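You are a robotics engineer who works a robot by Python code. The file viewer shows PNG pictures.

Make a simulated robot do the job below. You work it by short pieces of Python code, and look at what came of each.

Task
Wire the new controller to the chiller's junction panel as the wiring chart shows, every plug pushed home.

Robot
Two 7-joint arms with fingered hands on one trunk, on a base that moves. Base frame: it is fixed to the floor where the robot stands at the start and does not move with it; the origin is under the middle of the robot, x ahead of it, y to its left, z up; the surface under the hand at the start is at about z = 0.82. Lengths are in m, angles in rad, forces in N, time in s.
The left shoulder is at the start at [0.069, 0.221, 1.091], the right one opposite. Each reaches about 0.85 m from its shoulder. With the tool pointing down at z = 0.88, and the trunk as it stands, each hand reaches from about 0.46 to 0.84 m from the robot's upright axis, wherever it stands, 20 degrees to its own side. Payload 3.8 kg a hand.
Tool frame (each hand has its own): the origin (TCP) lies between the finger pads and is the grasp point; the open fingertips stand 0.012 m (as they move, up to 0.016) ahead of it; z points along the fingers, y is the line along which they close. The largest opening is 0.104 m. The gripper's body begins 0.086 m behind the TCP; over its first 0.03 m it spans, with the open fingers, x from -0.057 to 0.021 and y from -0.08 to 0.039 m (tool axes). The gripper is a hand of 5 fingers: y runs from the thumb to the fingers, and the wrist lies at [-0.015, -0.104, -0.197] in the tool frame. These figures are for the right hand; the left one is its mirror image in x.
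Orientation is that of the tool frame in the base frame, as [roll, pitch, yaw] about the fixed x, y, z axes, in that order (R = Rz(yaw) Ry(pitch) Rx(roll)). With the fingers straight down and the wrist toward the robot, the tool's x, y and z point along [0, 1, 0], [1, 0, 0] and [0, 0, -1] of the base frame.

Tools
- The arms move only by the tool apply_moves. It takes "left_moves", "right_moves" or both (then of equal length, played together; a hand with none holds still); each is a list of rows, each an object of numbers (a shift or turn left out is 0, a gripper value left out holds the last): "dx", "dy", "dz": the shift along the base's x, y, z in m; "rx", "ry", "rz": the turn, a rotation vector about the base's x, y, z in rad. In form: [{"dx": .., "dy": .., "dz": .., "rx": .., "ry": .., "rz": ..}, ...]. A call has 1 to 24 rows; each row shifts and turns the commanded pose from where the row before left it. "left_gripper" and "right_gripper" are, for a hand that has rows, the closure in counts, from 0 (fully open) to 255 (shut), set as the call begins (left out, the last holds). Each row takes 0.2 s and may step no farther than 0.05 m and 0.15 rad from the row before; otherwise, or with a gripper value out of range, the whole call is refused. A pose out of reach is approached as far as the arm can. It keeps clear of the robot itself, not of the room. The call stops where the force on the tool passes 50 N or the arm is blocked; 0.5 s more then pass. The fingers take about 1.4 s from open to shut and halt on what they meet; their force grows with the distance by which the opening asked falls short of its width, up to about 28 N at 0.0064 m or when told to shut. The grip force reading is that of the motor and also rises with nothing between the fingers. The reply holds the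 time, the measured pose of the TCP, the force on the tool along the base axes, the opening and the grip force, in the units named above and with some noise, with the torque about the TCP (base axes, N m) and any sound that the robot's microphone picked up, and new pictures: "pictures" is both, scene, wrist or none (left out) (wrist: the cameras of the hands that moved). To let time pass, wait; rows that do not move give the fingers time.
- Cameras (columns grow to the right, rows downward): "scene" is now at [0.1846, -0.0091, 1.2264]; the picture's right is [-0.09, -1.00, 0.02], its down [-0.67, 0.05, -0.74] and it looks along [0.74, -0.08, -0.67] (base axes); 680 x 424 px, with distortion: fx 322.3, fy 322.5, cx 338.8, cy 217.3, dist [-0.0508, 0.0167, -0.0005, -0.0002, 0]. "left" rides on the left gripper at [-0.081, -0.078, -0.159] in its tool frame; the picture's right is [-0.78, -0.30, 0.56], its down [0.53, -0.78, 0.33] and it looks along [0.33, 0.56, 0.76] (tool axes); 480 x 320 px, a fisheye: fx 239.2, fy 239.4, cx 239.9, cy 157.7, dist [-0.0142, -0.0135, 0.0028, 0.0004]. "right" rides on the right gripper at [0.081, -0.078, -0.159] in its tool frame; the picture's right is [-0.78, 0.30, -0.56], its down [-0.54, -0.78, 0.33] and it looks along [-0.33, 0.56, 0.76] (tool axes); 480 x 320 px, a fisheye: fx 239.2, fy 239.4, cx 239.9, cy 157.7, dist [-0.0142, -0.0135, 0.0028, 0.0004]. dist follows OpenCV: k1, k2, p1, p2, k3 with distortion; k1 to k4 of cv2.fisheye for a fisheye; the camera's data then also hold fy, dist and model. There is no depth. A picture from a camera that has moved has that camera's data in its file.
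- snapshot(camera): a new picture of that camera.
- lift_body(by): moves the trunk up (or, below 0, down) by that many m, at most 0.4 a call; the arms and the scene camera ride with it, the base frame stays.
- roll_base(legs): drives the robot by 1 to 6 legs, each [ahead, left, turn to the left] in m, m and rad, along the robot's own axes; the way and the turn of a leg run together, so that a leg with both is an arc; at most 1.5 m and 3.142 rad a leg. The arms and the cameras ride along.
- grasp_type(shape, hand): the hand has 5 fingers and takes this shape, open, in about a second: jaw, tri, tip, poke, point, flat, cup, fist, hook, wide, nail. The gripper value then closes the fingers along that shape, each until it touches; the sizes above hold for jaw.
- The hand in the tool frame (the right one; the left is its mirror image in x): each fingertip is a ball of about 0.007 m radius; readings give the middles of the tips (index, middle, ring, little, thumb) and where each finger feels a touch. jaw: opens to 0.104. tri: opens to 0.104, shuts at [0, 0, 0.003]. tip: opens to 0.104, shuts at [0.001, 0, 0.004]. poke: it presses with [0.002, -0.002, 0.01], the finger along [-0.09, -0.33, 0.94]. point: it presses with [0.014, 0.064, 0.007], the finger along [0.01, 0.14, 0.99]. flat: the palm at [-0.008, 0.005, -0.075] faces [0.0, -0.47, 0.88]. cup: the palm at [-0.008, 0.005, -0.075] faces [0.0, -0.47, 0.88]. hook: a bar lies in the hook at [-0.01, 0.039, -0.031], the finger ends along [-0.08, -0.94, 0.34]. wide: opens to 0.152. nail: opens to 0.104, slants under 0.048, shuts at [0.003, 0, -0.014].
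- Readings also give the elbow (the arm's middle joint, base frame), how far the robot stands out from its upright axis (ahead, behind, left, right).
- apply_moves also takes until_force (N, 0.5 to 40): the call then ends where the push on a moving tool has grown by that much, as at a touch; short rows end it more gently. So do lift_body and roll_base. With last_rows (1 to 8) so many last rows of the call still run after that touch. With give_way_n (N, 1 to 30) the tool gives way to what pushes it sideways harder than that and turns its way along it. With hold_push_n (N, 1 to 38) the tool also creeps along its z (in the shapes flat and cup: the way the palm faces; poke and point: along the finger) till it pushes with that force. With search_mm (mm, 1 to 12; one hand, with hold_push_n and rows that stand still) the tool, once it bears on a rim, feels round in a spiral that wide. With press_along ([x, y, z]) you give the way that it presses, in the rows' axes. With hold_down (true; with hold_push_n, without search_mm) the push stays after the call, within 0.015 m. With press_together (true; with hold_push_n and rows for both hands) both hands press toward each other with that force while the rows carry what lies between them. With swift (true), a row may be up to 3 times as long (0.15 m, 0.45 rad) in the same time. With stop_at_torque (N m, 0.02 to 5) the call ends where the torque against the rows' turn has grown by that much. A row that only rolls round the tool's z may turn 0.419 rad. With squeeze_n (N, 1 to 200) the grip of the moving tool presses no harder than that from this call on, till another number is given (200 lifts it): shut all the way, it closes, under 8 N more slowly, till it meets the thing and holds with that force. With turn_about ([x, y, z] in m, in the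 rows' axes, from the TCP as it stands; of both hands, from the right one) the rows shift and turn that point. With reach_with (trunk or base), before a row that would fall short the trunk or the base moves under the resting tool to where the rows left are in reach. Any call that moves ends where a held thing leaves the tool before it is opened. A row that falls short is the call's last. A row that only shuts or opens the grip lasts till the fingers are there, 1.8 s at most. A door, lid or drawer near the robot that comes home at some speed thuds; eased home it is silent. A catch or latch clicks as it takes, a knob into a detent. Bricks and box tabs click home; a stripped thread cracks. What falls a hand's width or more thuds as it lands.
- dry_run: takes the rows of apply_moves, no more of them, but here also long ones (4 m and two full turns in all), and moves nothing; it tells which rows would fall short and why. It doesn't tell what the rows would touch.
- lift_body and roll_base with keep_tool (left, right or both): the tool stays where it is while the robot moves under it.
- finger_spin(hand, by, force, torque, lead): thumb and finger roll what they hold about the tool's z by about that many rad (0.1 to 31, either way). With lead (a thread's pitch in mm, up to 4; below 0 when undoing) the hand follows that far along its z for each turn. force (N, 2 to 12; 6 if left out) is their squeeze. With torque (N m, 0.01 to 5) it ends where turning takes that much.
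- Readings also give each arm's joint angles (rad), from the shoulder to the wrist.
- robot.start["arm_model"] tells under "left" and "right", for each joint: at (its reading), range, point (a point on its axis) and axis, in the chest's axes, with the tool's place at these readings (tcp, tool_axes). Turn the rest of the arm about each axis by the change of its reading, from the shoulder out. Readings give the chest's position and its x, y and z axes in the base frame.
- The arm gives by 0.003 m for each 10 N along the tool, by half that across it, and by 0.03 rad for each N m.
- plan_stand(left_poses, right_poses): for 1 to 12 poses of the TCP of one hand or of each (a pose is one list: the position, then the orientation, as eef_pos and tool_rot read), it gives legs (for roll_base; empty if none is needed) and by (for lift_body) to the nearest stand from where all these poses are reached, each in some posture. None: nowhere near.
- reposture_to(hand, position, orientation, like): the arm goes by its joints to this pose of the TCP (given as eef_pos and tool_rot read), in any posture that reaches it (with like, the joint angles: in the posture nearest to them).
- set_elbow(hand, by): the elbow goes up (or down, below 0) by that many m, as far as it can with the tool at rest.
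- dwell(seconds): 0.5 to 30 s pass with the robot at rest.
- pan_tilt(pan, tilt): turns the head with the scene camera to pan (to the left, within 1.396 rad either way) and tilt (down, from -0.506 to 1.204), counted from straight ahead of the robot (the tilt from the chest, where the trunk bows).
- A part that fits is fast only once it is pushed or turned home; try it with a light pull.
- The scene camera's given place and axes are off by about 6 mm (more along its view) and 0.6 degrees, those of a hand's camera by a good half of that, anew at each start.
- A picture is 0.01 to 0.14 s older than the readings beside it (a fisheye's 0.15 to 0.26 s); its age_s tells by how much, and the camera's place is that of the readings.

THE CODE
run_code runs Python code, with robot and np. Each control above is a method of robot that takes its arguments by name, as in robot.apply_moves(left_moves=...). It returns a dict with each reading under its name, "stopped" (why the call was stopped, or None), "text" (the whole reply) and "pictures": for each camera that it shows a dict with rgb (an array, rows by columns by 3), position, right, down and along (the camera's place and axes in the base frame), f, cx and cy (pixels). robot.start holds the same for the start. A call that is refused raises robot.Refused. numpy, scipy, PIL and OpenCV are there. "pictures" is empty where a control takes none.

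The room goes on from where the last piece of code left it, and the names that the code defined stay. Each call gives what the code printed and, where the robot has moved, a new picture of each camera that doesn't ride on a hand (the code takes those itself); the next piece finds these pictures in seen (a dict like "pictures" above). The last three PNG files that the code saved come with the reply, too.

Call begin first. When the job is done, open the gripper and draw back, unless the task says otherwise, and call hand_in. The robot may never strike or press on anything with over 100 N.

Request:
begin()

```text
The code runs in /workdir/runs/start0.
clock: 0.0
left_eef_pos: [0.4857, 0.1819, 1.0978]
left_tool_rot: [3.141, 0.0, 1.572]
left_contact_force: [0.2, 0.1, 0.0]
left_torque: [-0.01, -0.01, -0.01]
left_finger_gap: 0.1039
left_finger_force: 0.1
left_shape: jaw
left_fingertips: [[-0.0059, 0.0582, 0.0032], [0.0108, 0.0596, 0.0037], [0.0279, 0.06, -0.0003], [0.0423, 0.0567, -0.0188], [-0.0003, -0.0589, 0.0026]]
left_joint angles: [1.555, 0.782, -0.639, 2.051, 1.126, -2.011, 0.885]
left_elbow: [0.2871, 0.4145, 1.0641]
right_eef_pos: [0.5533, -0.1971, 1.1194]
right_tool_rot: [-3.14, 0.0, 1.57]
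right_contact_force: [-0.2, 0.3, 1.4]
right_torque: [0.0, -0.01, -0.02]
right_finger_gap: 0.1036
right_finger_force: 0.1
right_shape: jaw
right_fingertips: [[0.0061, 0.0575, 0.0031], [-0.0112, 0.0598, 0.0037], [-0.0281, 0.0597, -0.0007], [-0.0434, 0.0576, -0.0193], [-0.0005, -0.0592, 0.0022]]
right_joint angles: [1.719, 0.761, -0.806, 1.759, -2.026, 1.864, -2.405]
right_elbow: [0.2971, -0.4074, 1.0951]
trunk travel left (down, up): [-0.175, 0.281]
robot x, y, heading: [0.0027, 0.0022, -0.0]
stands out: [0.629, 0.316, 0.493, 0.487]
chest position: [0.0304, 0.0007, 1.0992]
chest axes: [[0.9785, 0.0, -0.2062], [0.0, 1.0, 0.0], [0.2062, 0.0, 0.9785]]
head pan, tilt: [-0.096, 0.527]
at 0 s; pictures: scene
```

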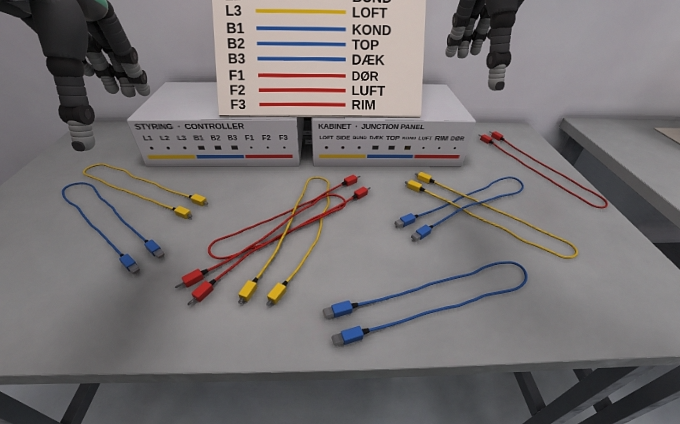

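```python
from PIL import Image
import cv2, json
def save(p,name,scale=1,crop=None):
    im=Image.fromarray(p['rgb'] if isinstance(p,dict) else p)
    if crop: im=im.crop(crop)
    if scale!=1: im=im.resize((int(im.width*scale),int(im.height*scale)),Image.LANCZOS)
    im.save(name)
print(robot.start.keys())
for k,v in robot.start['pictures'].items(): print(k,{a:b for a,b in v.items() if a!='rgb'})
print(robot.start['arm_model'])
p0=robot.start['pictures']['scene']
save(p0,'s0.png',2.5)
r=robot.pan_tilt(pan=-0.05,tilt=0.15)
print(r['text'])
p1=r['pictures']['scene']
save(p1,'s1.png',2.5)
```

```text
dict_keys(['stopped', 'text', 'clock', 'left_eef_pos', 'left_tool_rot', 'left_contact_force', 'left_torque', 'left_finger_gap', 'left_finger_force', 'left_shape', 'left_fingertips', 'left_joint angles', 'left_elbow', 'right_eef_pos', 'right_tool_rot', 'right_contact_force', 'right_torque', 'right_finger_gap', 'right_finger_force', 'right_shape', 'right_fingertips', 'right_joint angles', 'right_elbow', 'trunk travel left (down, up)', 'robot x, y, heading', 'stands out', 'chest position', 'chest axes', 'head pan, tilt', 'pictures', 'arm_model'])
scene {'position': array([ 0.1846, -0.0091,  1.2264]), 'right': array([-0.0932, -0.9955,  0.0196]), 'down': array([-0.6683,  0.0479, -0.7423]), 'along': array([ 0.738 , -0.0823, -0.6697]), 'f': 322.3, 'cx': 338.8, 'cy': 217.3, 'fy': 322.5, 'dist': array([-0.0508,  0.0167, -0.0005, -0.0002,  0.    ]), 'model': 'radial', 'age_s': 0.045}
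right {'position': array([ 0.4745, -0.1167,  1.2763]), 'right': array([ 0.297 , -0.7759,  0.5564]), 'down': array([-0.7771, -0.5351, -0.3313]), 'along': array([ 0.5549, -0.334 , -0.7619]), 'f': 239.2, 'cx': 239.9, 'cy': 157.7, 'fy': 239.4, 'dist': array([-0.0142, -0.0135,  0.0028,  0.0004]), 'model': 'fisheye', 'age_s': 0.201}
left {'position': array([0.4086, 0.1008, 1.2568]), 'right': array([-0.2972, -0.7766, -0.5555]), 'down': array([-0.7769,  0.5348, -0.3322]), 'along': array([ 0.555 ,  0.333 , -0.7623]), 'f': 239.2, 'cx': 239.9, 'cy': 157.7, 'fy': 239.4, 'dist': array([-0.0142, -0.0135,  0.0028,  0.0004]), 'model': 'fisheye', 'age_s': 0.183}
{'left': {'at': [1.55491, 0.78226, -0.63844, 2.05024, 1.12591, -2.0101, 0.88471], 'range': [[-1.15192, 2.96706], [-0.40143, 2.56563], [-2.56563, 2.56563], [0.03491, 2.51327], [-2.86234, 2.86234], [-2.00713, 2.00713], [-3.00197, 3.00197]], 'point': [[0.0396, 0.1521, 0.0002], [0.0396, 0.2211, 0.0002], [0.1018, 0.2828, -0.0008], [0.2595, 0.4144, 0.0205], [0.29, 0.3537, 0.1058], [0.3026, 0.1975, 0.2645], [0.344, 0.1975, 0.2284]], 'axis': [[0.0, -1.0, 0.0], [0.0155, 0.0, 0.9999], [-0.7093, -0.7049, 0.011], [0.5567, -0.5696, -0.6047], [-0.0566, 0.7002, -0.7117], [-0.5086, -0.6337, -0.5829], [-0.7535, -0.0001, 0.6574]], 'slides': [False, False, False, False, False, False, False], 'tcp': [0.4455, 0.1825, 0.0931], 'tool_axes': [[-0.0001, 1.0, -0.0001], [0.9785, 0.0001, 0.2061], [0.2061, 0.0, -0.9785]]}, 'right': {'at': [1.71932, 0.76149, -0.80704, 1.75947, -2.02685, 1.86366, -2.40541], 'range': [[-1.15192, 2.96706], [-0.40143, 2.56563], [-2.56563, 2.56563], [0.03491, 2.51327], [-2.86234, 2.86234], [-2.00713, 2.00713], [-3.00197, 3.00197]], 'point': [[0.0396, -0.1521, 0.0002], [0.0396, -0.2211, 0.0002], [0.1023, -0.2816, 0.0096], [0.2602,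 -0.4071, 0.0539], [0.3093, -0.3568, 0.1373], [0.3649, -0.2134, 0.2988], [0.4063, -0.2134, 0.2626]], 'axis': [[0.0, -1.0, 0.0], [0.1482, 0.0, -0.989], [0.7159, -0.69, 0.1073], [-0.579, -0.5006, 0.6436], [0.2491, 0.643, 0.7243], [-0.442, 0.7409, -0.5057], [0.7531, 0.0002, -0.6579]], 'slides': [False, False, False, False, False, False, False], 'tcp': [0.5076, -0.1983, 0.1272], 'tool_axes': [[-0.0003, 1.0, 0.0], [0.9787, 0.0003, 0.2055], [0.2055, 0.0, -0.9787]]}}
clock: 1.2
left_eef_pos: [0.4857, 0.1819, 1.0978]
left_tool_rot: [3.141, 0.0, 1.572]
left_contact_force: [0.6, 0.1, 0.1]
left_torque: [-0.01, 0.0, 0.02]
left_finger_gap: 0.1039
left_finger_force: 0.1
left_shape: jaw
left_fingertips: [[-0.0059, 0.0582, 0.0032], [0.0108, 0.0596, 0.0037], [0.0279, 0.06, -0.0003], [0.0423, 0.0567, -0.0188], [-0.0003, -0.0589, 0.0026]]
left_joint angles: [1.555, 0.782, -0.639, 2.051, 1.126, -2.011, 0.885]
left_elbow: [0.2871, 0.4145, 1.0641]
right_eef_pos: [0.5533, -0.1971, 1.1194]
right_tool_rot: [-3.14, 0.0, 1.57]
right_contact_force: [-0.1, 0.3, 1.0]
right_torque: [-0.02, 0.01, 0.01]
right_finger_gap: 0.1036
right_finger_force: 0.0
right_shape: jaw
right_fingertips: [[0.0061, 0.0575, 0.0031], [-0.0112, 0.0598, 0.0037], [-0.0281, 0.0597, -0.0007], [-0.0434, 0.0576, -0.0193], [-0.0005, -0.0592, 0.0022]]
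right_joint angles: [1.719, 0.761, -0.806, 1.759, -2.026, 1.864, -2.405]
right_elbow: [0.2971, -0.4074, 1.0951]
trunk travel left (down, up): [-0.175, 0.281]
robot x, y, heading: [0.0027, 0.0022, -0.0]
stands out: [0.629, 0.316, 0.493, 0.487]
chest position: [0.0303, 0.0007, 1.0992]
chest axes: [[0.9785, 0.0, -0.2062], [0.0, 1.0, 0.0], [0.2062, 0.0, 0.9785]]
head pan, tilt: [-0.051, 0.15]
at 1 s; pictures: scene, s0.png, s1.png
```

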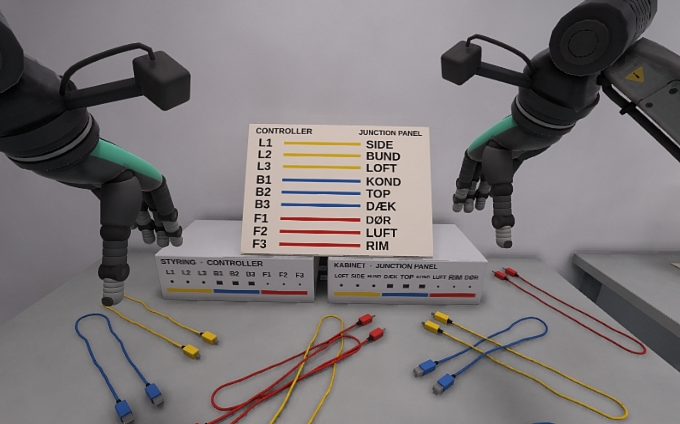

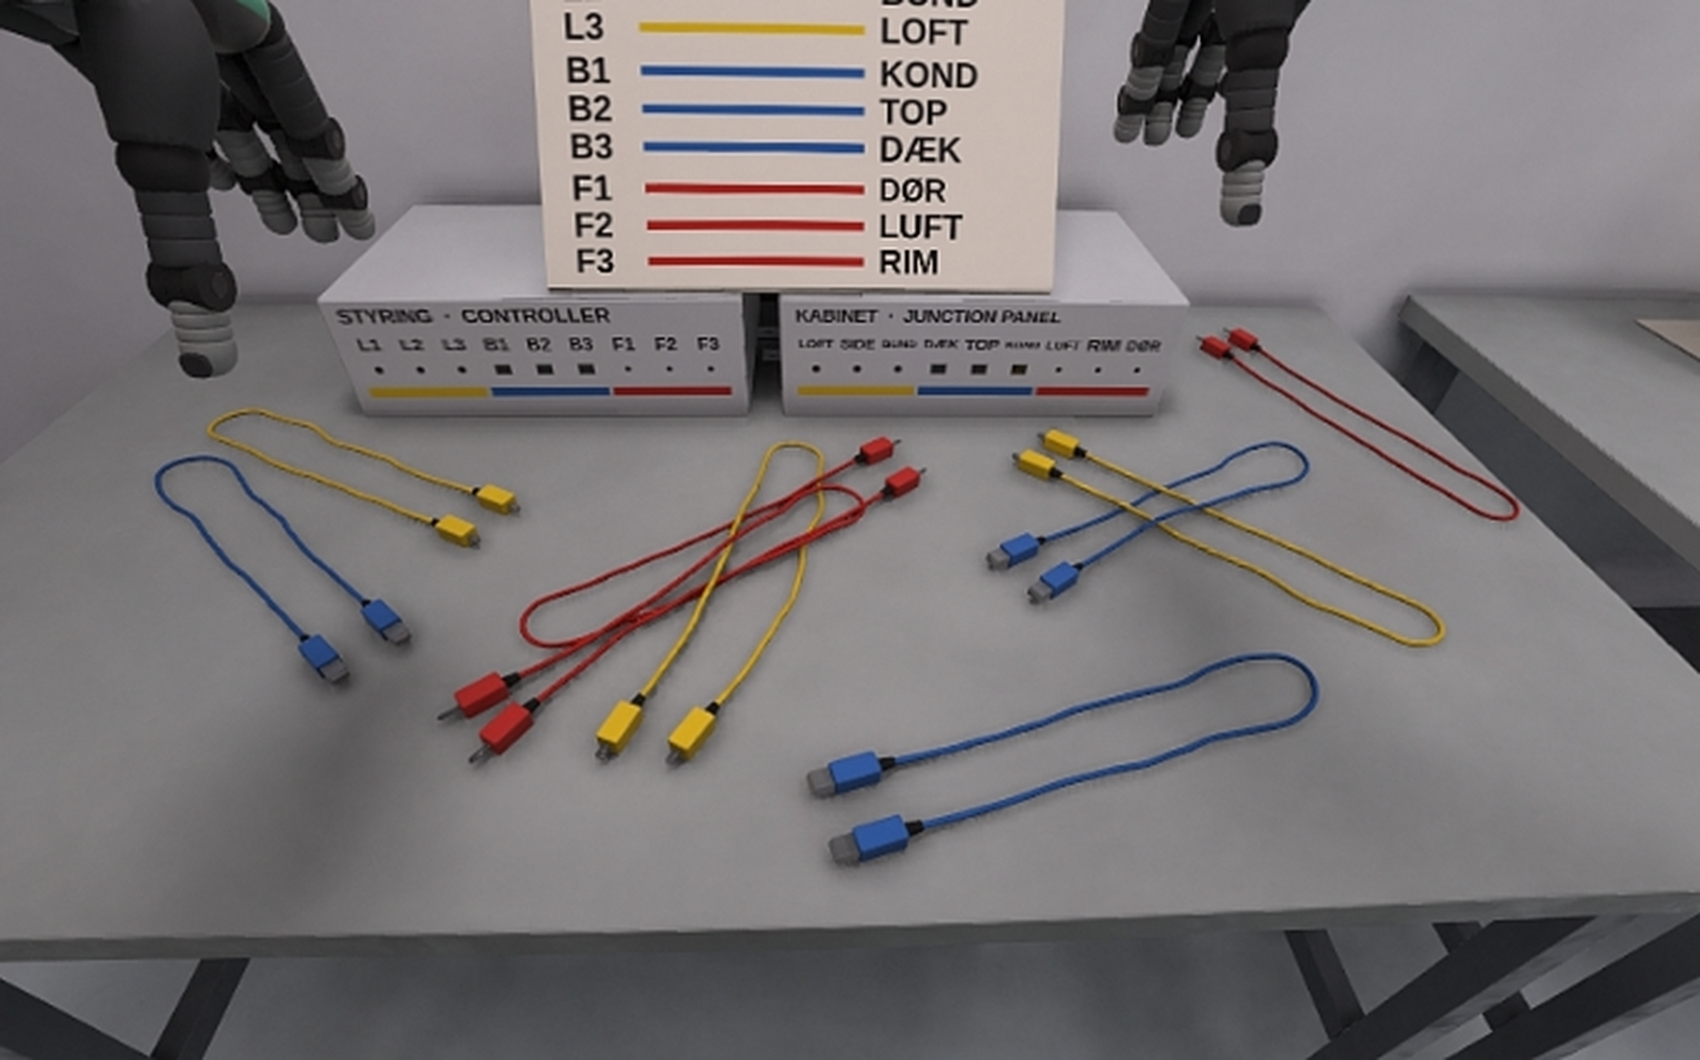

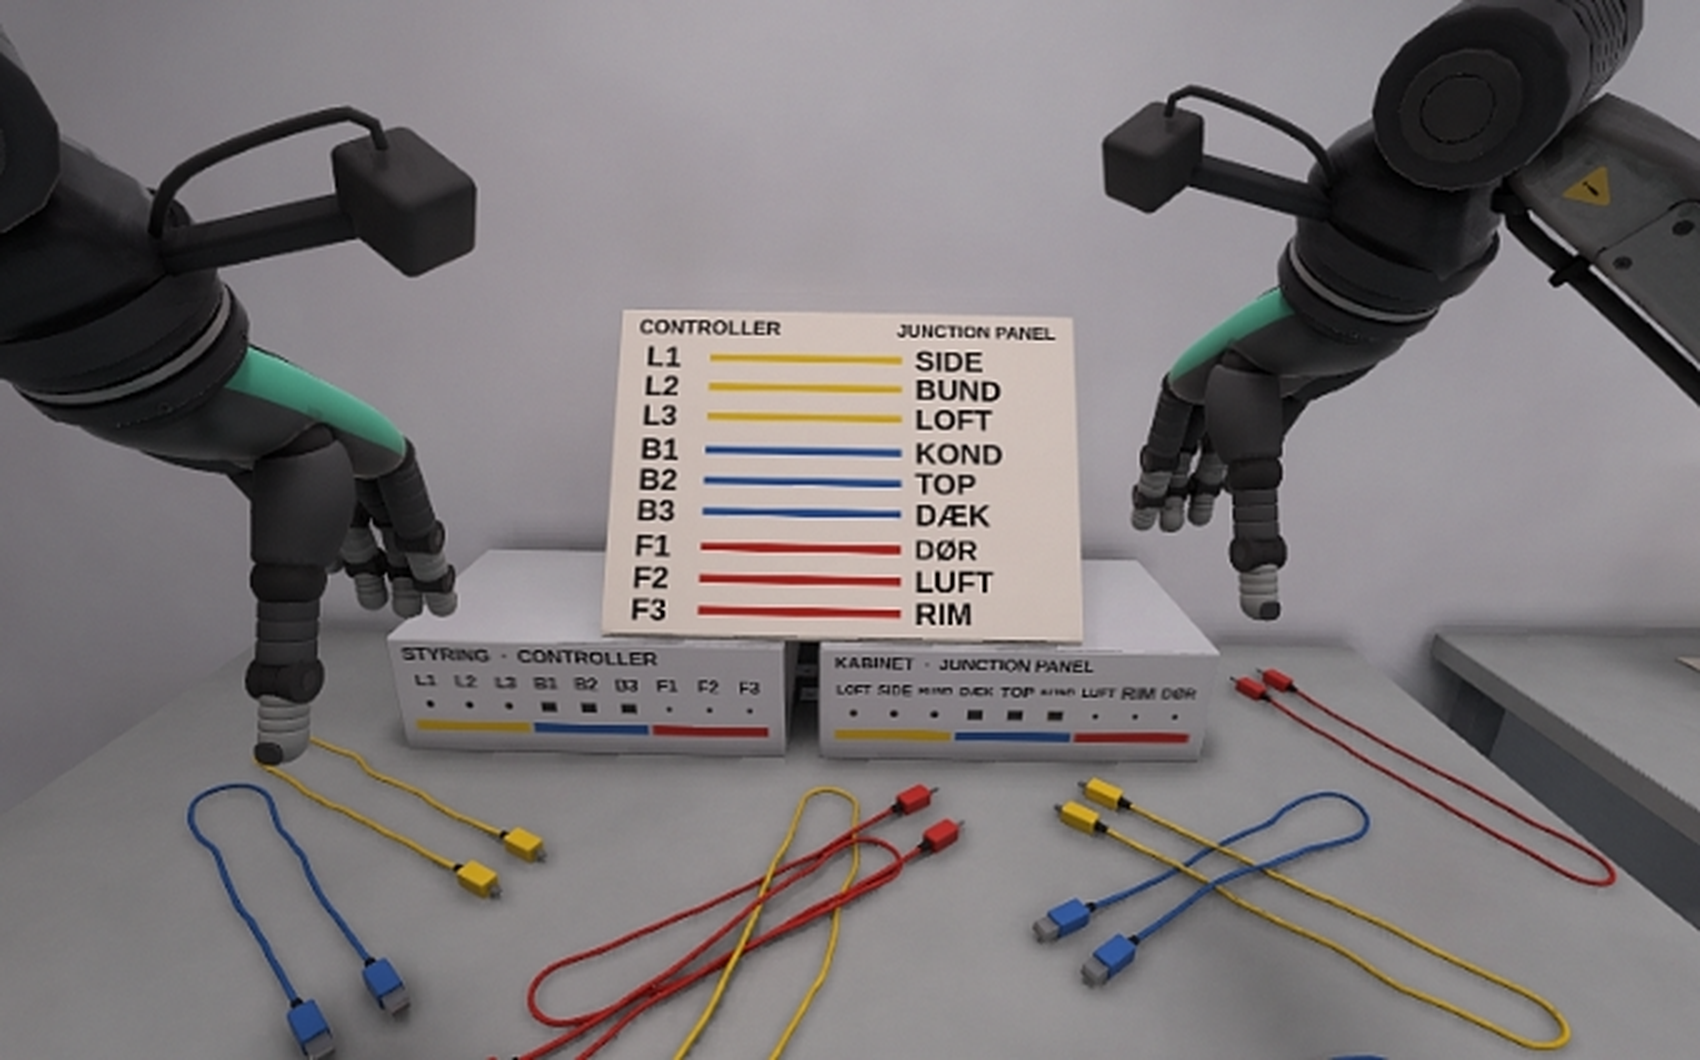

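```python
from scipy.spatial.transform import Rotation as Rot
np.set_printoptions(precision=4,suppress=True,linewidth=150)
def Kof(p): return np.array([[p['f'],0,p['cx']],[0,p['fy'],p['cy']],[0,0,1.]])
def Rof(p): return np.array([p['right'],p['down'],p['along']]).T
def ray(p,uv):
    uv=np.array(uv,float).reshape(-1,1,2)
    if p['model']=='fisheye': n=cv2.fisheye.undistortPoints(uv,Kof(p),np.array(p['dist'],float))
    else: n=cv2.undistortPoints(uv,Kof(p),np.array(p['dist'],float))
    n=n.reshape(-1,2); d=np.c_[n,np.ones(len(n))]@Rof(p).T
    return d/np.linalg.norm(d,axis=1,keepdims=True)
def onz(p,uv,z):
    d=ray(p,uv); o=np.array(p['position']); t=(z-o[2])/d[:,2]
    return o+d*t[:,None]
def onplane(p,uv,P,n):
    d=ray(p,uv); o=np.array(p['position']); t=((np.array(P)-o)@n)/(d@n)
    return o+d*t[:,None]
def proj(p,X):
    X=np.array(X,float).reshape(-1,3); c=(X-np.array(p['position']))@Rof(p)
    if p['model']=='fisheye':
        r=np.hypot(c[:,0],c[:,1]); th=np.arctan2(r,c[:,2]); k=p['dist']
        td=th*(1+k[0]*th**2+k[1]*th**4+k[2]*th**6+k[3]*th**8)
        s=td/np.maximum(r,1e-12)
        return np.c_[p['f']*c[:,0]*s+p['cx'],p['fy']*c[:,1]*s+p['cy']]
    uv,_=cv2.projectPoints(c,np.zeros(3),np.zeros(3),Kof(p),np.array(p['dist'],float))
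    return uv.reshape(-1,2)
def topview(p,z,x0,x1,y0,y1,res=0.001):
    xs=np.arange(x1,x0,-res); ys=np.arange(y1,y0,-res)
    Y,X=np.meshgrid(ys,xs); P=np.c_[X.ravel(),Y.ravel(),np.full(X.size,z)]
    uv=proj(p,P).astype(np.float32)
    return cv2.remap(p['rgb'],uv[:,0].reshape(X.shape),uv[:,1].reshape(X.shape),cv2.INTER_CUBIC)
def gridview(p,z,x0,x1,y0,y1,res=0.001,step=0.05):
    im=topview(p,z,x0,x1,y0,y1,res).copy()
    for x in np.arange(np.ceil(x0/step)*step,x1,step):
        v=int((x1-x)/res); cv2.line(im,(0,v),(12,v),(0,255,0),1); cv2.putText(im,'%.2f'%x,(14,v+4),0,0.4,(0,255,0),1)
        for y in np.arange(np.ceil(y0/step)*step,y1,step):
            u=int((y1-y)/res); cv2.circle(im,(u,v),1,(0,255,0),-1)
    for y in np.arange(np.ceil(y0/step)*step,y1,step):
        u=int((y1-y)/res); cv2.line(im,(u,0),(u,12),(0,255,0),1); cv2.putText(im,'%.2f'%y,(u-15,24),0,0.4,(0,255,0),1)
    return im
im=gridview(p0,0.825,0.28,0.95,-0.7,0.6,0.0008)
save(im,'top.png')
print(onz(p0,np.array([[362,414],[748,413],[783,413],[1158,415]])/2.5,0.82))
pl=robot.snapshot('left'); pr=robot.snapshot('right')
print(pl.keys())
```

```text
[[ 0.8397  0.3675  0.82  ]
 [ 0.816   0.0148  0.82  ]
 [ 0.8139 -0.0171  0.82  ]
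 [ 0.7899 -0.3665  0.82  ]]
Traceback (most recent call last):
  File "code2", line 44, in <module>
    pl=robot.snapshot('left'); pr=robot.snapshot('right')
TypeError: Robot.__getattr__.<locals>.call() takes 0 positional arguments but 1 was given
at 1 s; pictures: top.png
```

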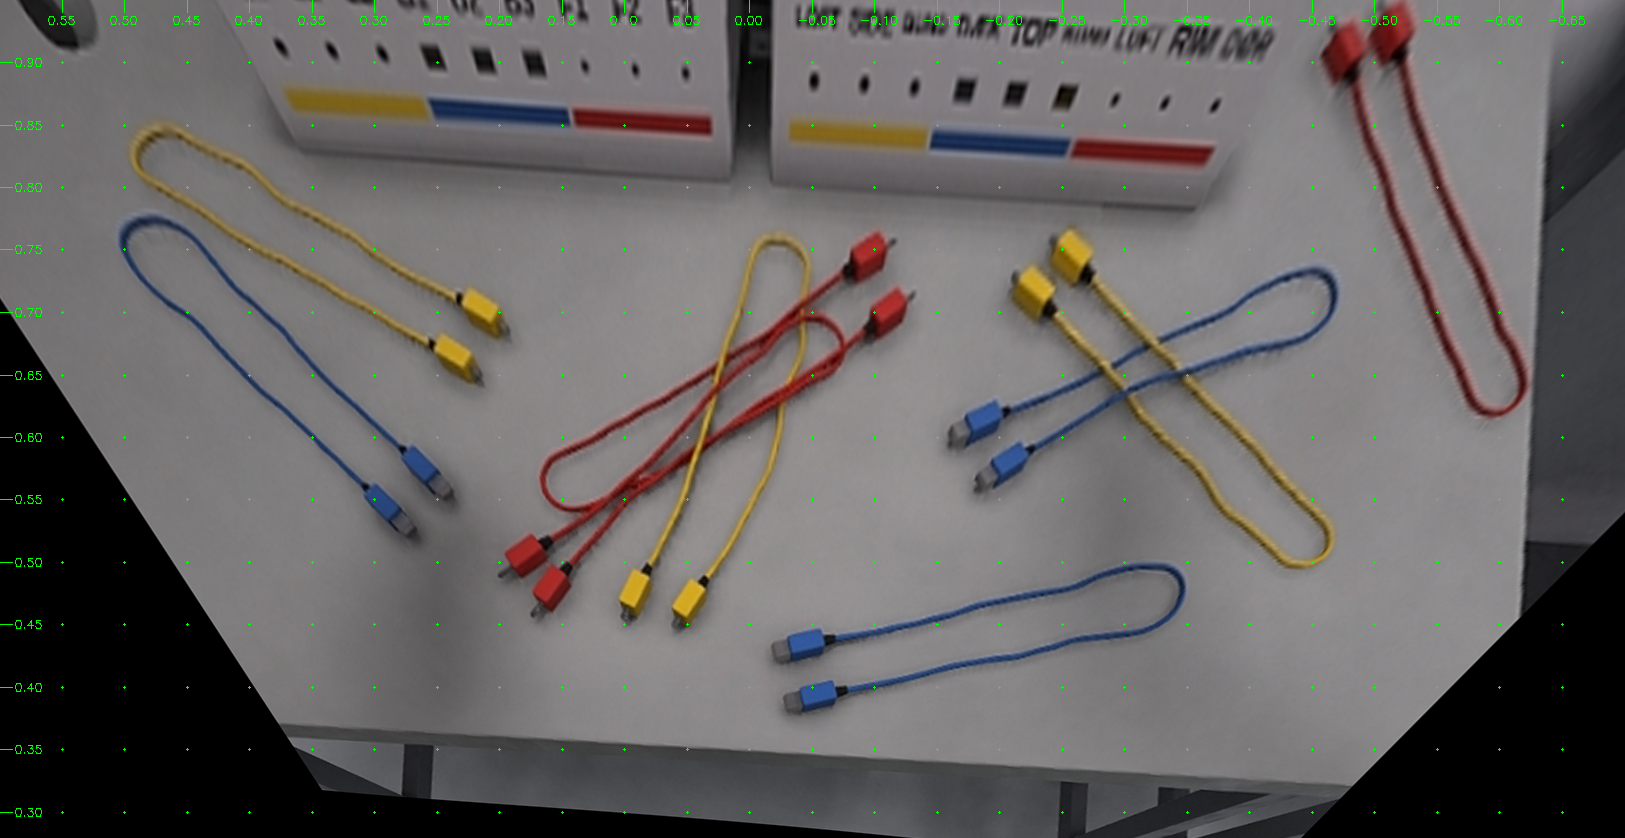

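```python
import time
r=robot.grasp_type(shape='tip',hand='right'); print(r['right_fingertips'])
r=robot.grasp_type(shape='nail',hand='left'); print(r['left_fingertips'])
a=robot.snapshot(camera='left'); print(a.keys()); print(a['text'])
b=robot.snapshot(camera='right')
save(a['pictures']['left'],'l.png',2.5); save(b['pictures']['right'],'r.png',2.5)
```

```text
[[0.0003, 0.0578, 0.0019], [-0.0092, -0.0047, -0.0446], [-0.0253, -0.0067, -0.0529], [-0.0364, -0.0088, -0.0545], [-0.0005, -0.0592, 0.0022]]
[[-0.0003, 0.0574, 0.0033], [0.0084, -0.0037, -0.0453], [0.0259, -0.0069, -0.051], [0.0366, -0.0092, -0.0549], [-0.0003, -0.0589, 0.0026]]
dict_keys(['stopped', 'text', 'taken', 'pictures'])
taken
at 5 s; pictures: scene, l.png, r.png
```

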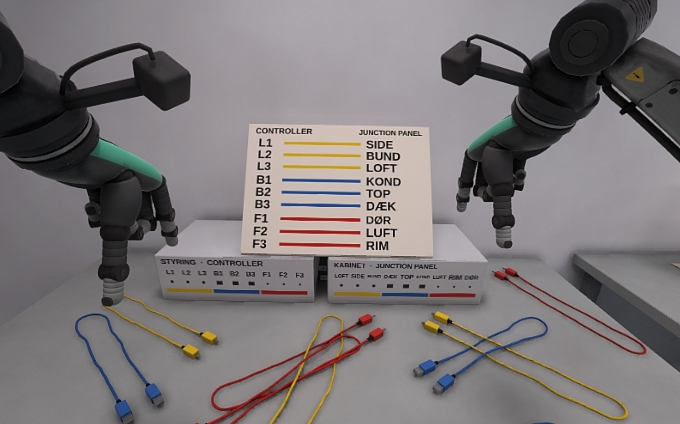

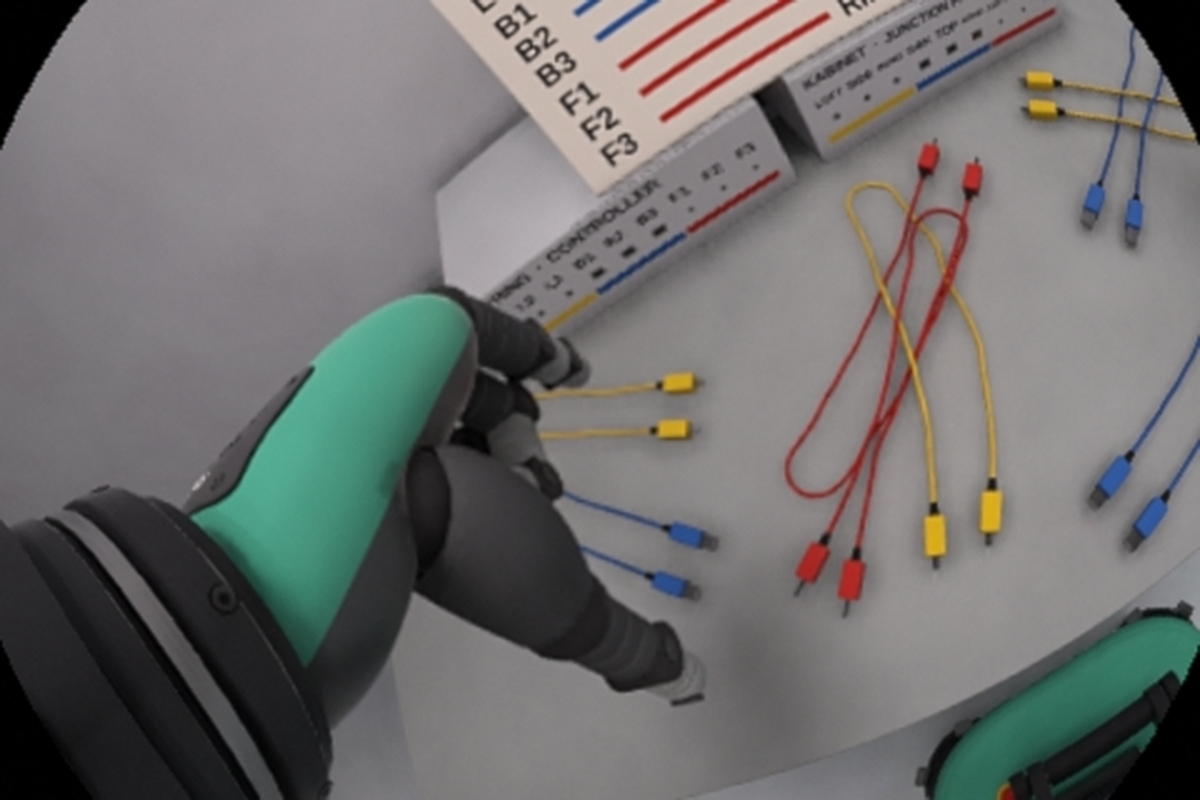

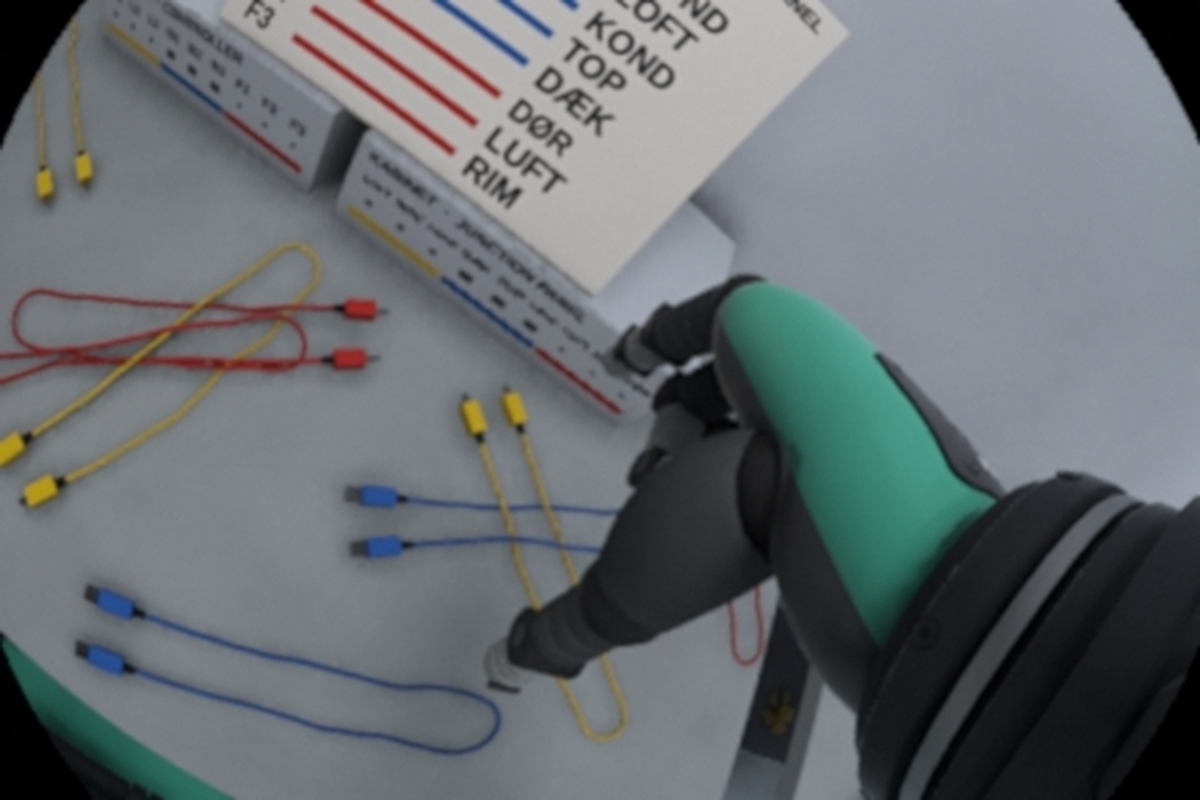

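```python
from scipy.optimize import least_squares
S={}
def upd(r):
    for k,v in r.items():
        if k not in('pictures','text'): S[k]=v
    return r
upd(robot.dwell(seconds=0.5))
AM=robot.start['arm_model']
def fk(hand,q,full=False):
    m=AM[hand]; R=np.eye(3); t=np.zeros(3); pts=[];axs=[]
    for i in range(7):
        p=np.array(m['point'][i]); a=np.array(m['axis'][i]); a=a/np.linalg.norm(a)
        pts.append(R@p+t); axs.append(R@a)
        Ri=Rot.from_rotvec(a*(q[i]-m['at'][i])).as_matrix()
        t=R@(p-Ri@p)+t; R=R@Ri
    P=R@np.array(m['tcp'])+t; Rt=R@np.array(m['tool_axes']).T
    if full: return P,Rt,np.array(pts),np.array(axs)
    return P,Rt
def chest(): return np.array(S['chest position']),np.array(S['chest axes']).T
def pose(h): return np.array(S[h+'_eef_pos']),Rot.from_euler('xyz',S[h+'_tool_rot']).as_matrix()
def ik(hand,P,R,q0=None,ch=None,tries=1,marg=0.03,seed=0):
    cp,cR=ch if ch is not None else chest()
    Pc=cR.T@(P-cp); Rc=cR.T@R; rg=np.array(AM[hand]['range']); lo=rg[:,0]+marg; hi=rg[:,1]-marg
    rs=np.random.RandomState(seed); out=[]
    for k in range(tries):
        q=np.clip(np.array(q0),lo,hi) if (k==0 and q0 is not None) else lo+(hi-lo)*rs.rand(7)
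        for it in range(60):
            p,r,pts,axs=fk(hand,q,True)
            e=np.r_[Pc-p,0.3*Rot.from_matrix(Rc@r.T).as_rotvec()]
            if np.linalg.norm(e)<5e-4: break
            J=np.vstack([np.cross(axs,p-pts).T,0.3*axs.T])
            w=np.ones(7)
            for _ in range(3):
                Jw=J*w; dq=w*(Jw.T@np.linalg.solve(Jw@Jw.T+1e-4*np.eye(6),e))
                bad=((q<=lo+1e-6)&(dq<0))|((q>=hi-1e-6)&(dq>0))
                if not bad.any(): break
                w[bad]=0
            dq*=min(1,0.4/max(1e-9,np.abs(dq).max())); q=np.clip(q+dq,lo,hi)
        if np.linalg.norm(e)<1e-3: out.append(q)
    return out
def Rgrip(hand,th,phi,roll=0,pitch=0):
    # th: plug heading (deg), phi: tool's lean toward the plug's tip
    th=np.radians(th);phi=np.radians(phi)
    d=np.array([np.cos(th),np.sin(th),0]); l=np.array([-np.sin(th),np.cos(th),0]); u=np.array([0,0,1.])
    y=l if hand=='right' else -l
    z=d*np.sin(phi)-u*np.cos(phi); R=np.array([np.cross(y,z),y,z]).T
    return Rot.from_rotvec(d*np.radians(roll)).as_matrix()@R
for h in('left','right'):
    p,r=fk(h,S[h+'_joint angles']); cp,cR=chest(); print(cp+cR@p,pose(h)[0])
t=time.time()
for P in ([0.5,-0.05,0.83],[0.6,-0.2,0.83],[0.6,0.1,0.83],[0.72,-0.1,0.83],[0.79,-0.2,0.87],[0.8,0.0,0.87],[0.81,0.15,0.87]):
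    s=''
    for th in range(-150,181,30):
        o=ik('right',np.array(P),Rgrip('right',th,40),q0=S['right_joint angles'],tries=5)
        s+=' %d:%d'%(th,len(o))
    print(P,s)
print(time.time()-t)
```

```text
[0.4852 0.1831 1.0982] [0.4857 0.1819 1.0978]
[ 0.5531 -0.1974  1.1191] [ 0.5533 -0.1971  1.1194]
[0.5, -0.05, 0.83]  -150:1 -120:1 -90:1 -60:2 -30:1 0:3 30:2 60:2 90:3 120:3 150:0 180:0
[0.6, -0.2, 0.83]  -150:2 -120:2 -90:2 -60:2 -30:3 0:2 30:4 60:4 90:0 120:0 150:0 180:0
[0.6, 0.1, 0.83]  -150:0 -120:0 -90:0 -60:1 -30:2 0:3 30:3 60:3 90:0 120:0 150:0 180:0
[0.72, -0.1, 0.83]  -150:0 -120:0 -90:1 -60:2 -30:3 0:3 30:4 60:0 90:0 120:0 150:0 180:0
[0.79, -0.2, 0.87]  -150:0 -120:0 -90:0 -60:2 -30:2 0:3 30:0 60:0 90:0 120:0 150:0 180:0
[0.8, 0.0, 0.87]  -150:0 -120:0 -90:0 -60:0 -30:2 0:0 30:0 60:0 90:0 120:0 150:0 180:0
[0.81, 0.15, 0.87]  -150:0 -120:0 -90:0 -60:0 -30:0 0:0 30:0 60:0 90:0 120:0 150:0 180:0
26.11743664741516
at 8 s; pictures: scene
```

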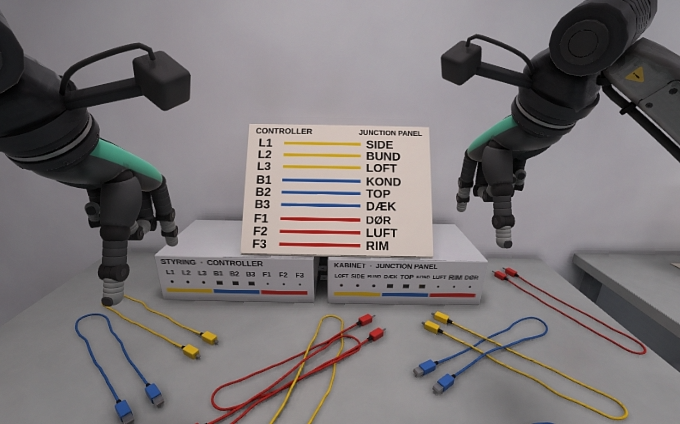

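```python
r=upd(robot.pan_tilt(pan=0.0,tilt=1.2)); pd=r['pictures']['scene']; save(pd,'s1.png',2)
print({a:b for a,b in pd.items() if a!='rgb'})
r=upd(robot.pan_tilt(pan=-0.9,tilt=0.9)); pd2=r['pictures']['scene']; save(pd2,'s2.png',1.5)
r=upd(robot.pan_tilt(pan=0.9,tilt=0.9)); pd3=r['pictures']['scene']; save(pd3,'s3.png',1.5)
r=upd(robot.pan_tilt(pan=0.0,tilt=0.5))
```

```text
{'position': array([ 0.1373, -0.0001,  1.1815]), 'right': array([-0.0016, -1.    ,  0.0003]), 'down': array([-0.9869,  0.0015, -0.1613]), 'along': array([ 0.1613, -0.0006, -0.9869]), 'f': 322.3, 'cx': 338.8, 'cy': 217.3, 'fy': 322.5, 'dist': array([-0.0508,  0.0167, -0.0005, -0.0002,  0.    ]), 'model': 'radial', 'age_s': 0.034}
at 20 s; pictures: scene, s1.png, s2.png, s3.png
```

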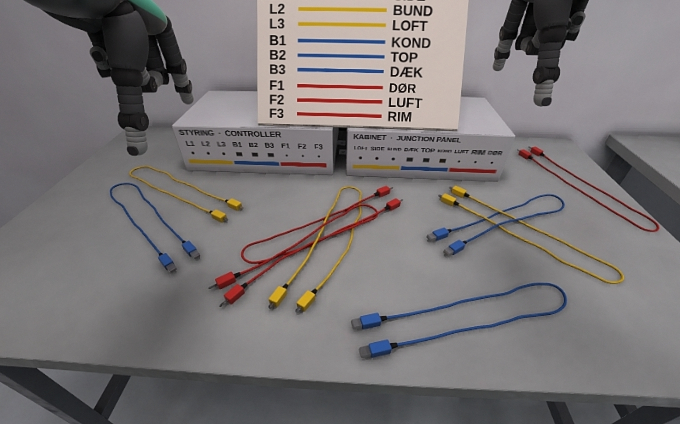

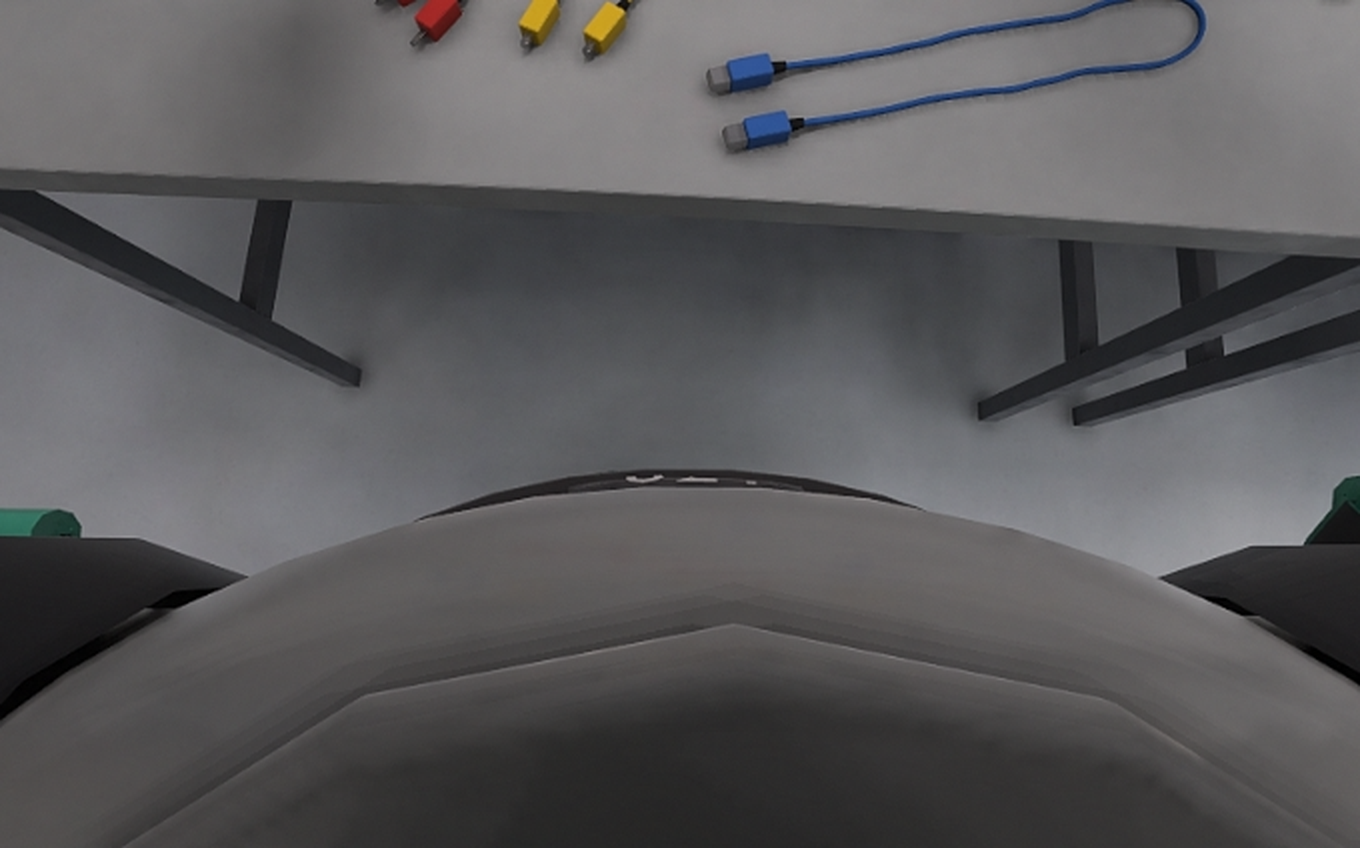

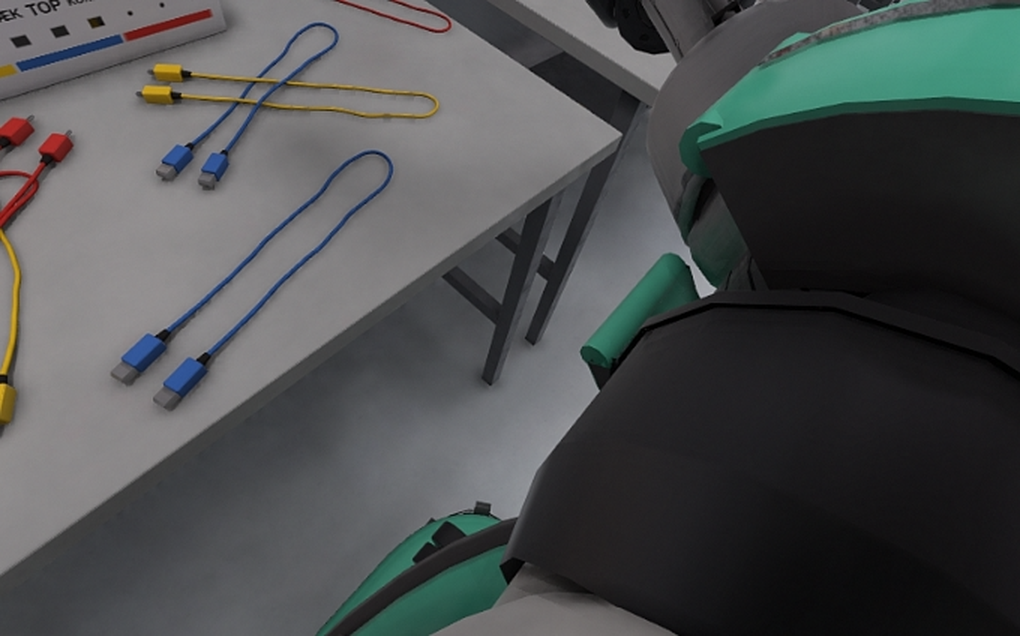

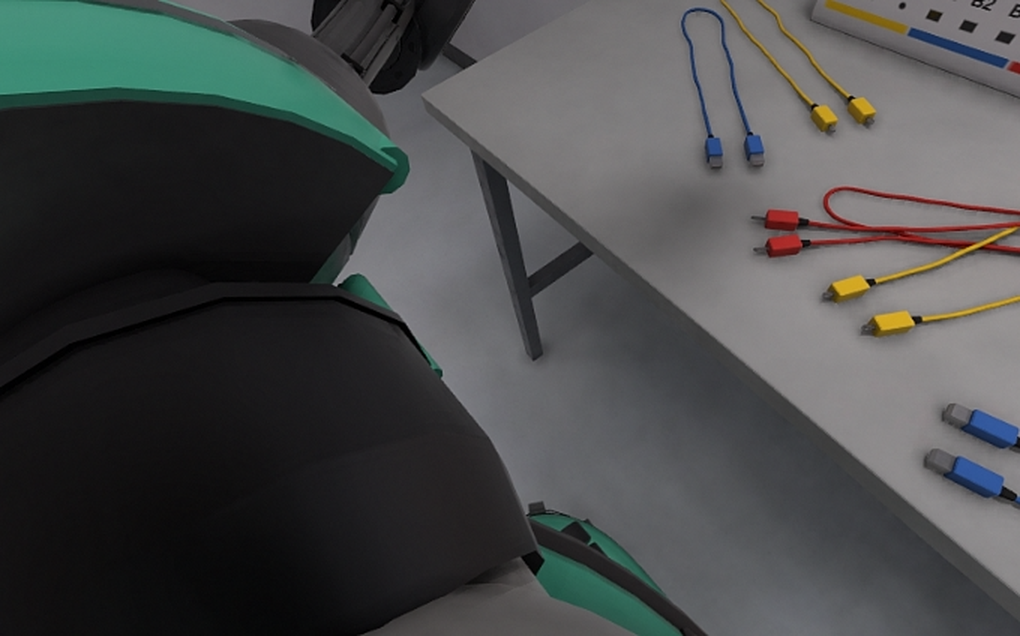

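```python
print('legs',onz(pd,np.array([[358,380],[982,412]])/2,0.0))
print('base R',onz(pd2,np.array([[482,505],[430,520],[320,632]])/1.5,0.25))
print('base L',onz(pd3,np.array([[535,505],[600,530],[650,585]])/1.5,0.25))
print('corners',onz(pd2,np.array([[620,135]])/1.5,0.82),onz(pd3,np.array([[423,96]])/1.5,0.82))
import shutil,os
print(shutil.which('gcc'),shutil.which('cc'),os.cpu_count())
def rodb(a,ang):
    K=np.array([[0,-a[2],a[1]],[a[2],0,-a[0]],[-a[1],a[0],0]])
    return np.eye(3)+np.sin(ang)[:,None,None]*K+(1-np.cos(ang))[:,None,None]*(K@K)
def fkb(hand,Q):
    m=AM[hand]; n=len(Q); R=np.tile(np.eye(3),(n,1,1)); t=np.zeros((n,3)); pts=np.zeros((n,7,3)); axs=np.zeros((n,7,3))
    for i in range(7):
        p=np.array(m['point'][i]); a=np.array(m['axis'][i]); a=a/np.linalg.norm(a)
        pts[:,i]=R@p+t; axs[:,i]=R@a
        R=R@rodb(a,Q[:,i]-m['at'][i]); t=pts[:,i]-R@p
    return R@np.array(m['tcp'])+t,R@np.array(m['tool_axes']).T,pts,axs
def ikb(hand,Pc,Rc,Q,marg=0.03,its=50):
    rg=np.array(AM[hand]['range']); lo=rg[:,0]+marg; hi=rg[:,1]-marg; Q=np.clip(Q,lo,hi)
    for it in range(its):
        p,r,pts,axs=fkb(hand,Q)
        e=np.c_[Pc-p,0.3*Rot.from_matrix(Rc@r.transpose(0,2,1)).as_rotvec()]
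        if np.linalg.norm(e,axis=1).max()<3e-4: break
        J=np.concatenate([np.cross(axs,p[:,None]-pts),0.3*axs],2).transpose(0,2,1)
        w=np.ones_like(Q)
        for _ in range(3):
            Jw=J*w[:,None]; dq=(Jw.transpose(0,2,1)@np.linalg.solve(Jw@Jw.transpose(0,2,1)+2e-4*np.eye(6),e[...,None]))[...,0]
            w=np.where(((Q<=lo+1e-6)&(dq<0))|((Q>=hi-1e-6)&(dq>0)),0,w)
        dq*=np.minimum(1,0.4/np.maximum(1e-9,np.abs(dq).max(1)))[:,None]; Q=np.clip(Q+dq,lo,hi)
    return Q,np.linalg.norm(e,axis=1),pts
def iks(hand,P,R,n=40,ch=None,marg=0.05):
    cp,cR=ch if ch is not None else chest()
    rg=np.array(AM[hand]['range']); rs=np.random.RandomState(0)
    Q=rg[:,0]+(rg[:,1]-rg[:,0])*rs.rand(n,7); Q[0]=S[hand+'_joint angles']
    Q,e,pts=ikb(hand,cR.T@(P-cp),cR.T@R,Q,marg)
    ok=e<1e-3
    return Q[ok],pts[ok]@cR.T+cp
t=time.time()
for P,th in (([0.70,-0.2,0.87],0),([0.70,-0.05,0.87],0),([0.5,-0.1,0.83],-130),([0.5,-0.1,0.83],-160),([0.5,-0.1,0.83],60)):
    Q,pts=iks('right',np.array(P),Rgrip('right',th,40))
    print(P,th,len(Q))
    o=np.lexsort((Q[:,0],np.sign(Q[:,5])))
    for i in o[::max(1,len(o)//7)]: print('  ',Q[i].round(2),pts[i,3].round(2))
print(time.time()-t)
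```

```text
legs [[ 0.4366  0.608   0.    ]
 [ 0.3726 -0.5759  0.    ]]
base R [[ 0.1636 -0.2669  0.25  ]
 [ 0.2191 -0.1832  0.25  ]
 [ 0.2334  0.0603  0.25  ]]
base L [[0.1649 0.2664 0.25  ]
 [0.2261 0.1547 0.25  ]
 [0.2279 0.0352 0.25  ]]
corners [[ 0.31   -0.6172  0.82  ]] [[0.3825 0.6602 0.82  ]]
None None 2
[0.7, -0.2, 0.87] 0 24
   [-1.1   2.36  0.97  1.32  2.65 -0.49 -1.94] [ 0.29 -0.41  1.13]
   [-1.04  2.39  0.86  1.32  2.81 -0.47 -2.04] [ 0.29 -0.4   1.15]
   [ 1.04 -0.18  0.48  1.32  0.36 -1.65 -2.03] [ 0.3  -0.18  0.92]
   [ 1.82  0.85 -1.82  1.32  2.25 -0.58 -1.72] [ 0.28 -0.42  1.09]
   [-0.95  2.46  0.68  1.32 -0.03  0.45  0.9 ] [ 0.3  -0.39  1.17]
   [ 0.96  0.06  0.17  1.32 -2.45  1.54  1.31] [ 0.29 -0.24  0.9 ]
   [ 1.54  0.86 -1.38  1.32 -1.23  0.73  1.55] [ 0.28 -0.42  1.05]
   [ 2.22 -0.28  2.5   1.32  1.88  1.17  0.2 ] [ 0.34 -0.16  1.19]
[0.7, -0.05, 0.87] 0 12
   [ 0.95 -0.25  0.09  1.34  0.4  -1.43 -1.72] [ 0.28 -0.15  0.9 ]
   [ 1.01  0.16 -0.39  1.34  0.84 -1.21 -1.42] [ 0.3  -0.25  0.91]
   [ 1.07  0.27 -0.56  1.34  0.97 -1.12 -1.33] [ 0.3  -0.28  0.92]
   [ 1.08  0.29 -0.57  1.34  0.98 -1.11 -1.33] [ 0.3  -0.29  0.93]
   [ 1.12  0.35 -0.67  1.34  1.06 -1.05 -1.29] [ 0.31 -0.3   0.94]
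   [ 1.18  0.41 -0.79  1.34  1.13 -0.99 -1.25] [ 0.31 -0.32  0.95]
   [ 1.5   0.57 -1.32  1.34  1.48 -0.71 -1.15] [ 0.32 -0.35  1.03]
   [ 1.69  0.59 -1.61  1.34  1.68 -0.56 -1.15] [ 0.33 -0.36  1.07]
   [ 2.14  0.41 -2.34  1.34  2.8  -0.24 -1.76] [ 0.33 -0.32  1.17]
   [ 1.01  0.15 -0.39  1.34 -2.31  1.21  1.73] [ 0.3  -0.25  0.91]
   [ 1.98  0.51 -2.07  1.34 -0.97  0.34  1.81] [ 0.33 -0.34  1.13]
   [ 2.13  0.42 -2.33  1.34 -0.37  0.25  1.4 ] [ 0.33 -0.32  1.17]
[0.5, -0.1, 0.83] -130 6
   [ 1.92  0.08 -2.05  1.38  1.38 -1.95  1.68] [ 0.36 -0.22  1.12]
   [ 1.94  0.07 -2.08  1.38 -1.73  1.93 -1.46] [ 0.36 -0.21  1.12]
   [ 1.95  0.06 -2.09  1.38 -1.72  1.92 -1.46] [ 0.36 -0.21  1.13]
   [ 2.04  0.01 -2.21  1.38 -1.59  1.83 -1.45] [ 0.36 -0.2   1.15]
   [ 2.09 -0.03 -2.28  1.38 -1.52  1.77 -1.45] [ 0.35 -0.19  1.16]
   [ 2.24 -0.2  -2.51  1.38 -1.25  1.57 -1.49] [ 0.33 -0.15  1.2 ]
[0.5, -0.1, 0.83] -160 7
   [ 1.97 -0.09 -2.31  0.99  1.89 -1.96  1.84] [ 0.36 -0.17  1.13]
   [ 1.97 -0.09 -2.31  0.98 -1.25  1.96 -1.3 ] [ 0.36 -0.17  1.13]
   [ 1.97 -0.09 -2.31  0.98 -1.25  1.96 -1.3 ] [ 0.36 -0.17  1.13]
   [ 1.97 -0.09 -2.31  0.98 -1.25  1.96 -1.3 ] [ 0.36 -0.17  1.13]
   [ 2.   -0.13 -2.38  0.98 -1.17  1.92 -1.31] [ 0.35 -0.16  1.13]
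   [ 2.05 -0.19 -2.51  0.98 -1.04  1.86 -1.35] [ 0.35 -0.15  1.14]
   [ 2.05 -0.19 -2.51  0.98 -1.04  1.85 -1.35] [ 0.35 -0.15  1.14]
[0.5, -0.1, 0.83] 60 15
   [-1.09  2.33  0.91  1.6   2.81 -1.04 -2.72] [ 0.28 -0.42  1.13]
   [ 0.87  0.64 -0.57  1.6   1.76 -1.64 -2.2 ] [ 0.24 -0.38  0.92]
   [ 1.9   0.87 -2.02  1.6   2.65 -1.08 -2.61] [ 0.28 -0.43  1.1 ]
   [-0.88  2.52  0.55  1.6   0.04  1.01  0.17] [ 0.3  -0.38  1.18]
   [ 0.73  0.31 -0.19  1.6  -1.73  1.95  0.95] [ 0.23 -0.3   0.86]
   [ 0.81  0.54 -0.43  1.6  -1.49  1.74  0.95] [ 0.24 -0.36  0.89]
   [ 1.52  0.92 -1.51  1.6  -0.81  1.21  0.72] [ 0.26 -0.43  1.04]
   [ 2.1   0.78 -2.32  1.6  -0.25  1.02  0.37] [ 0.29 -0.41  1.14]
0.8052248954772949
at 20 s; pictures: none, as the robot has not moved
```

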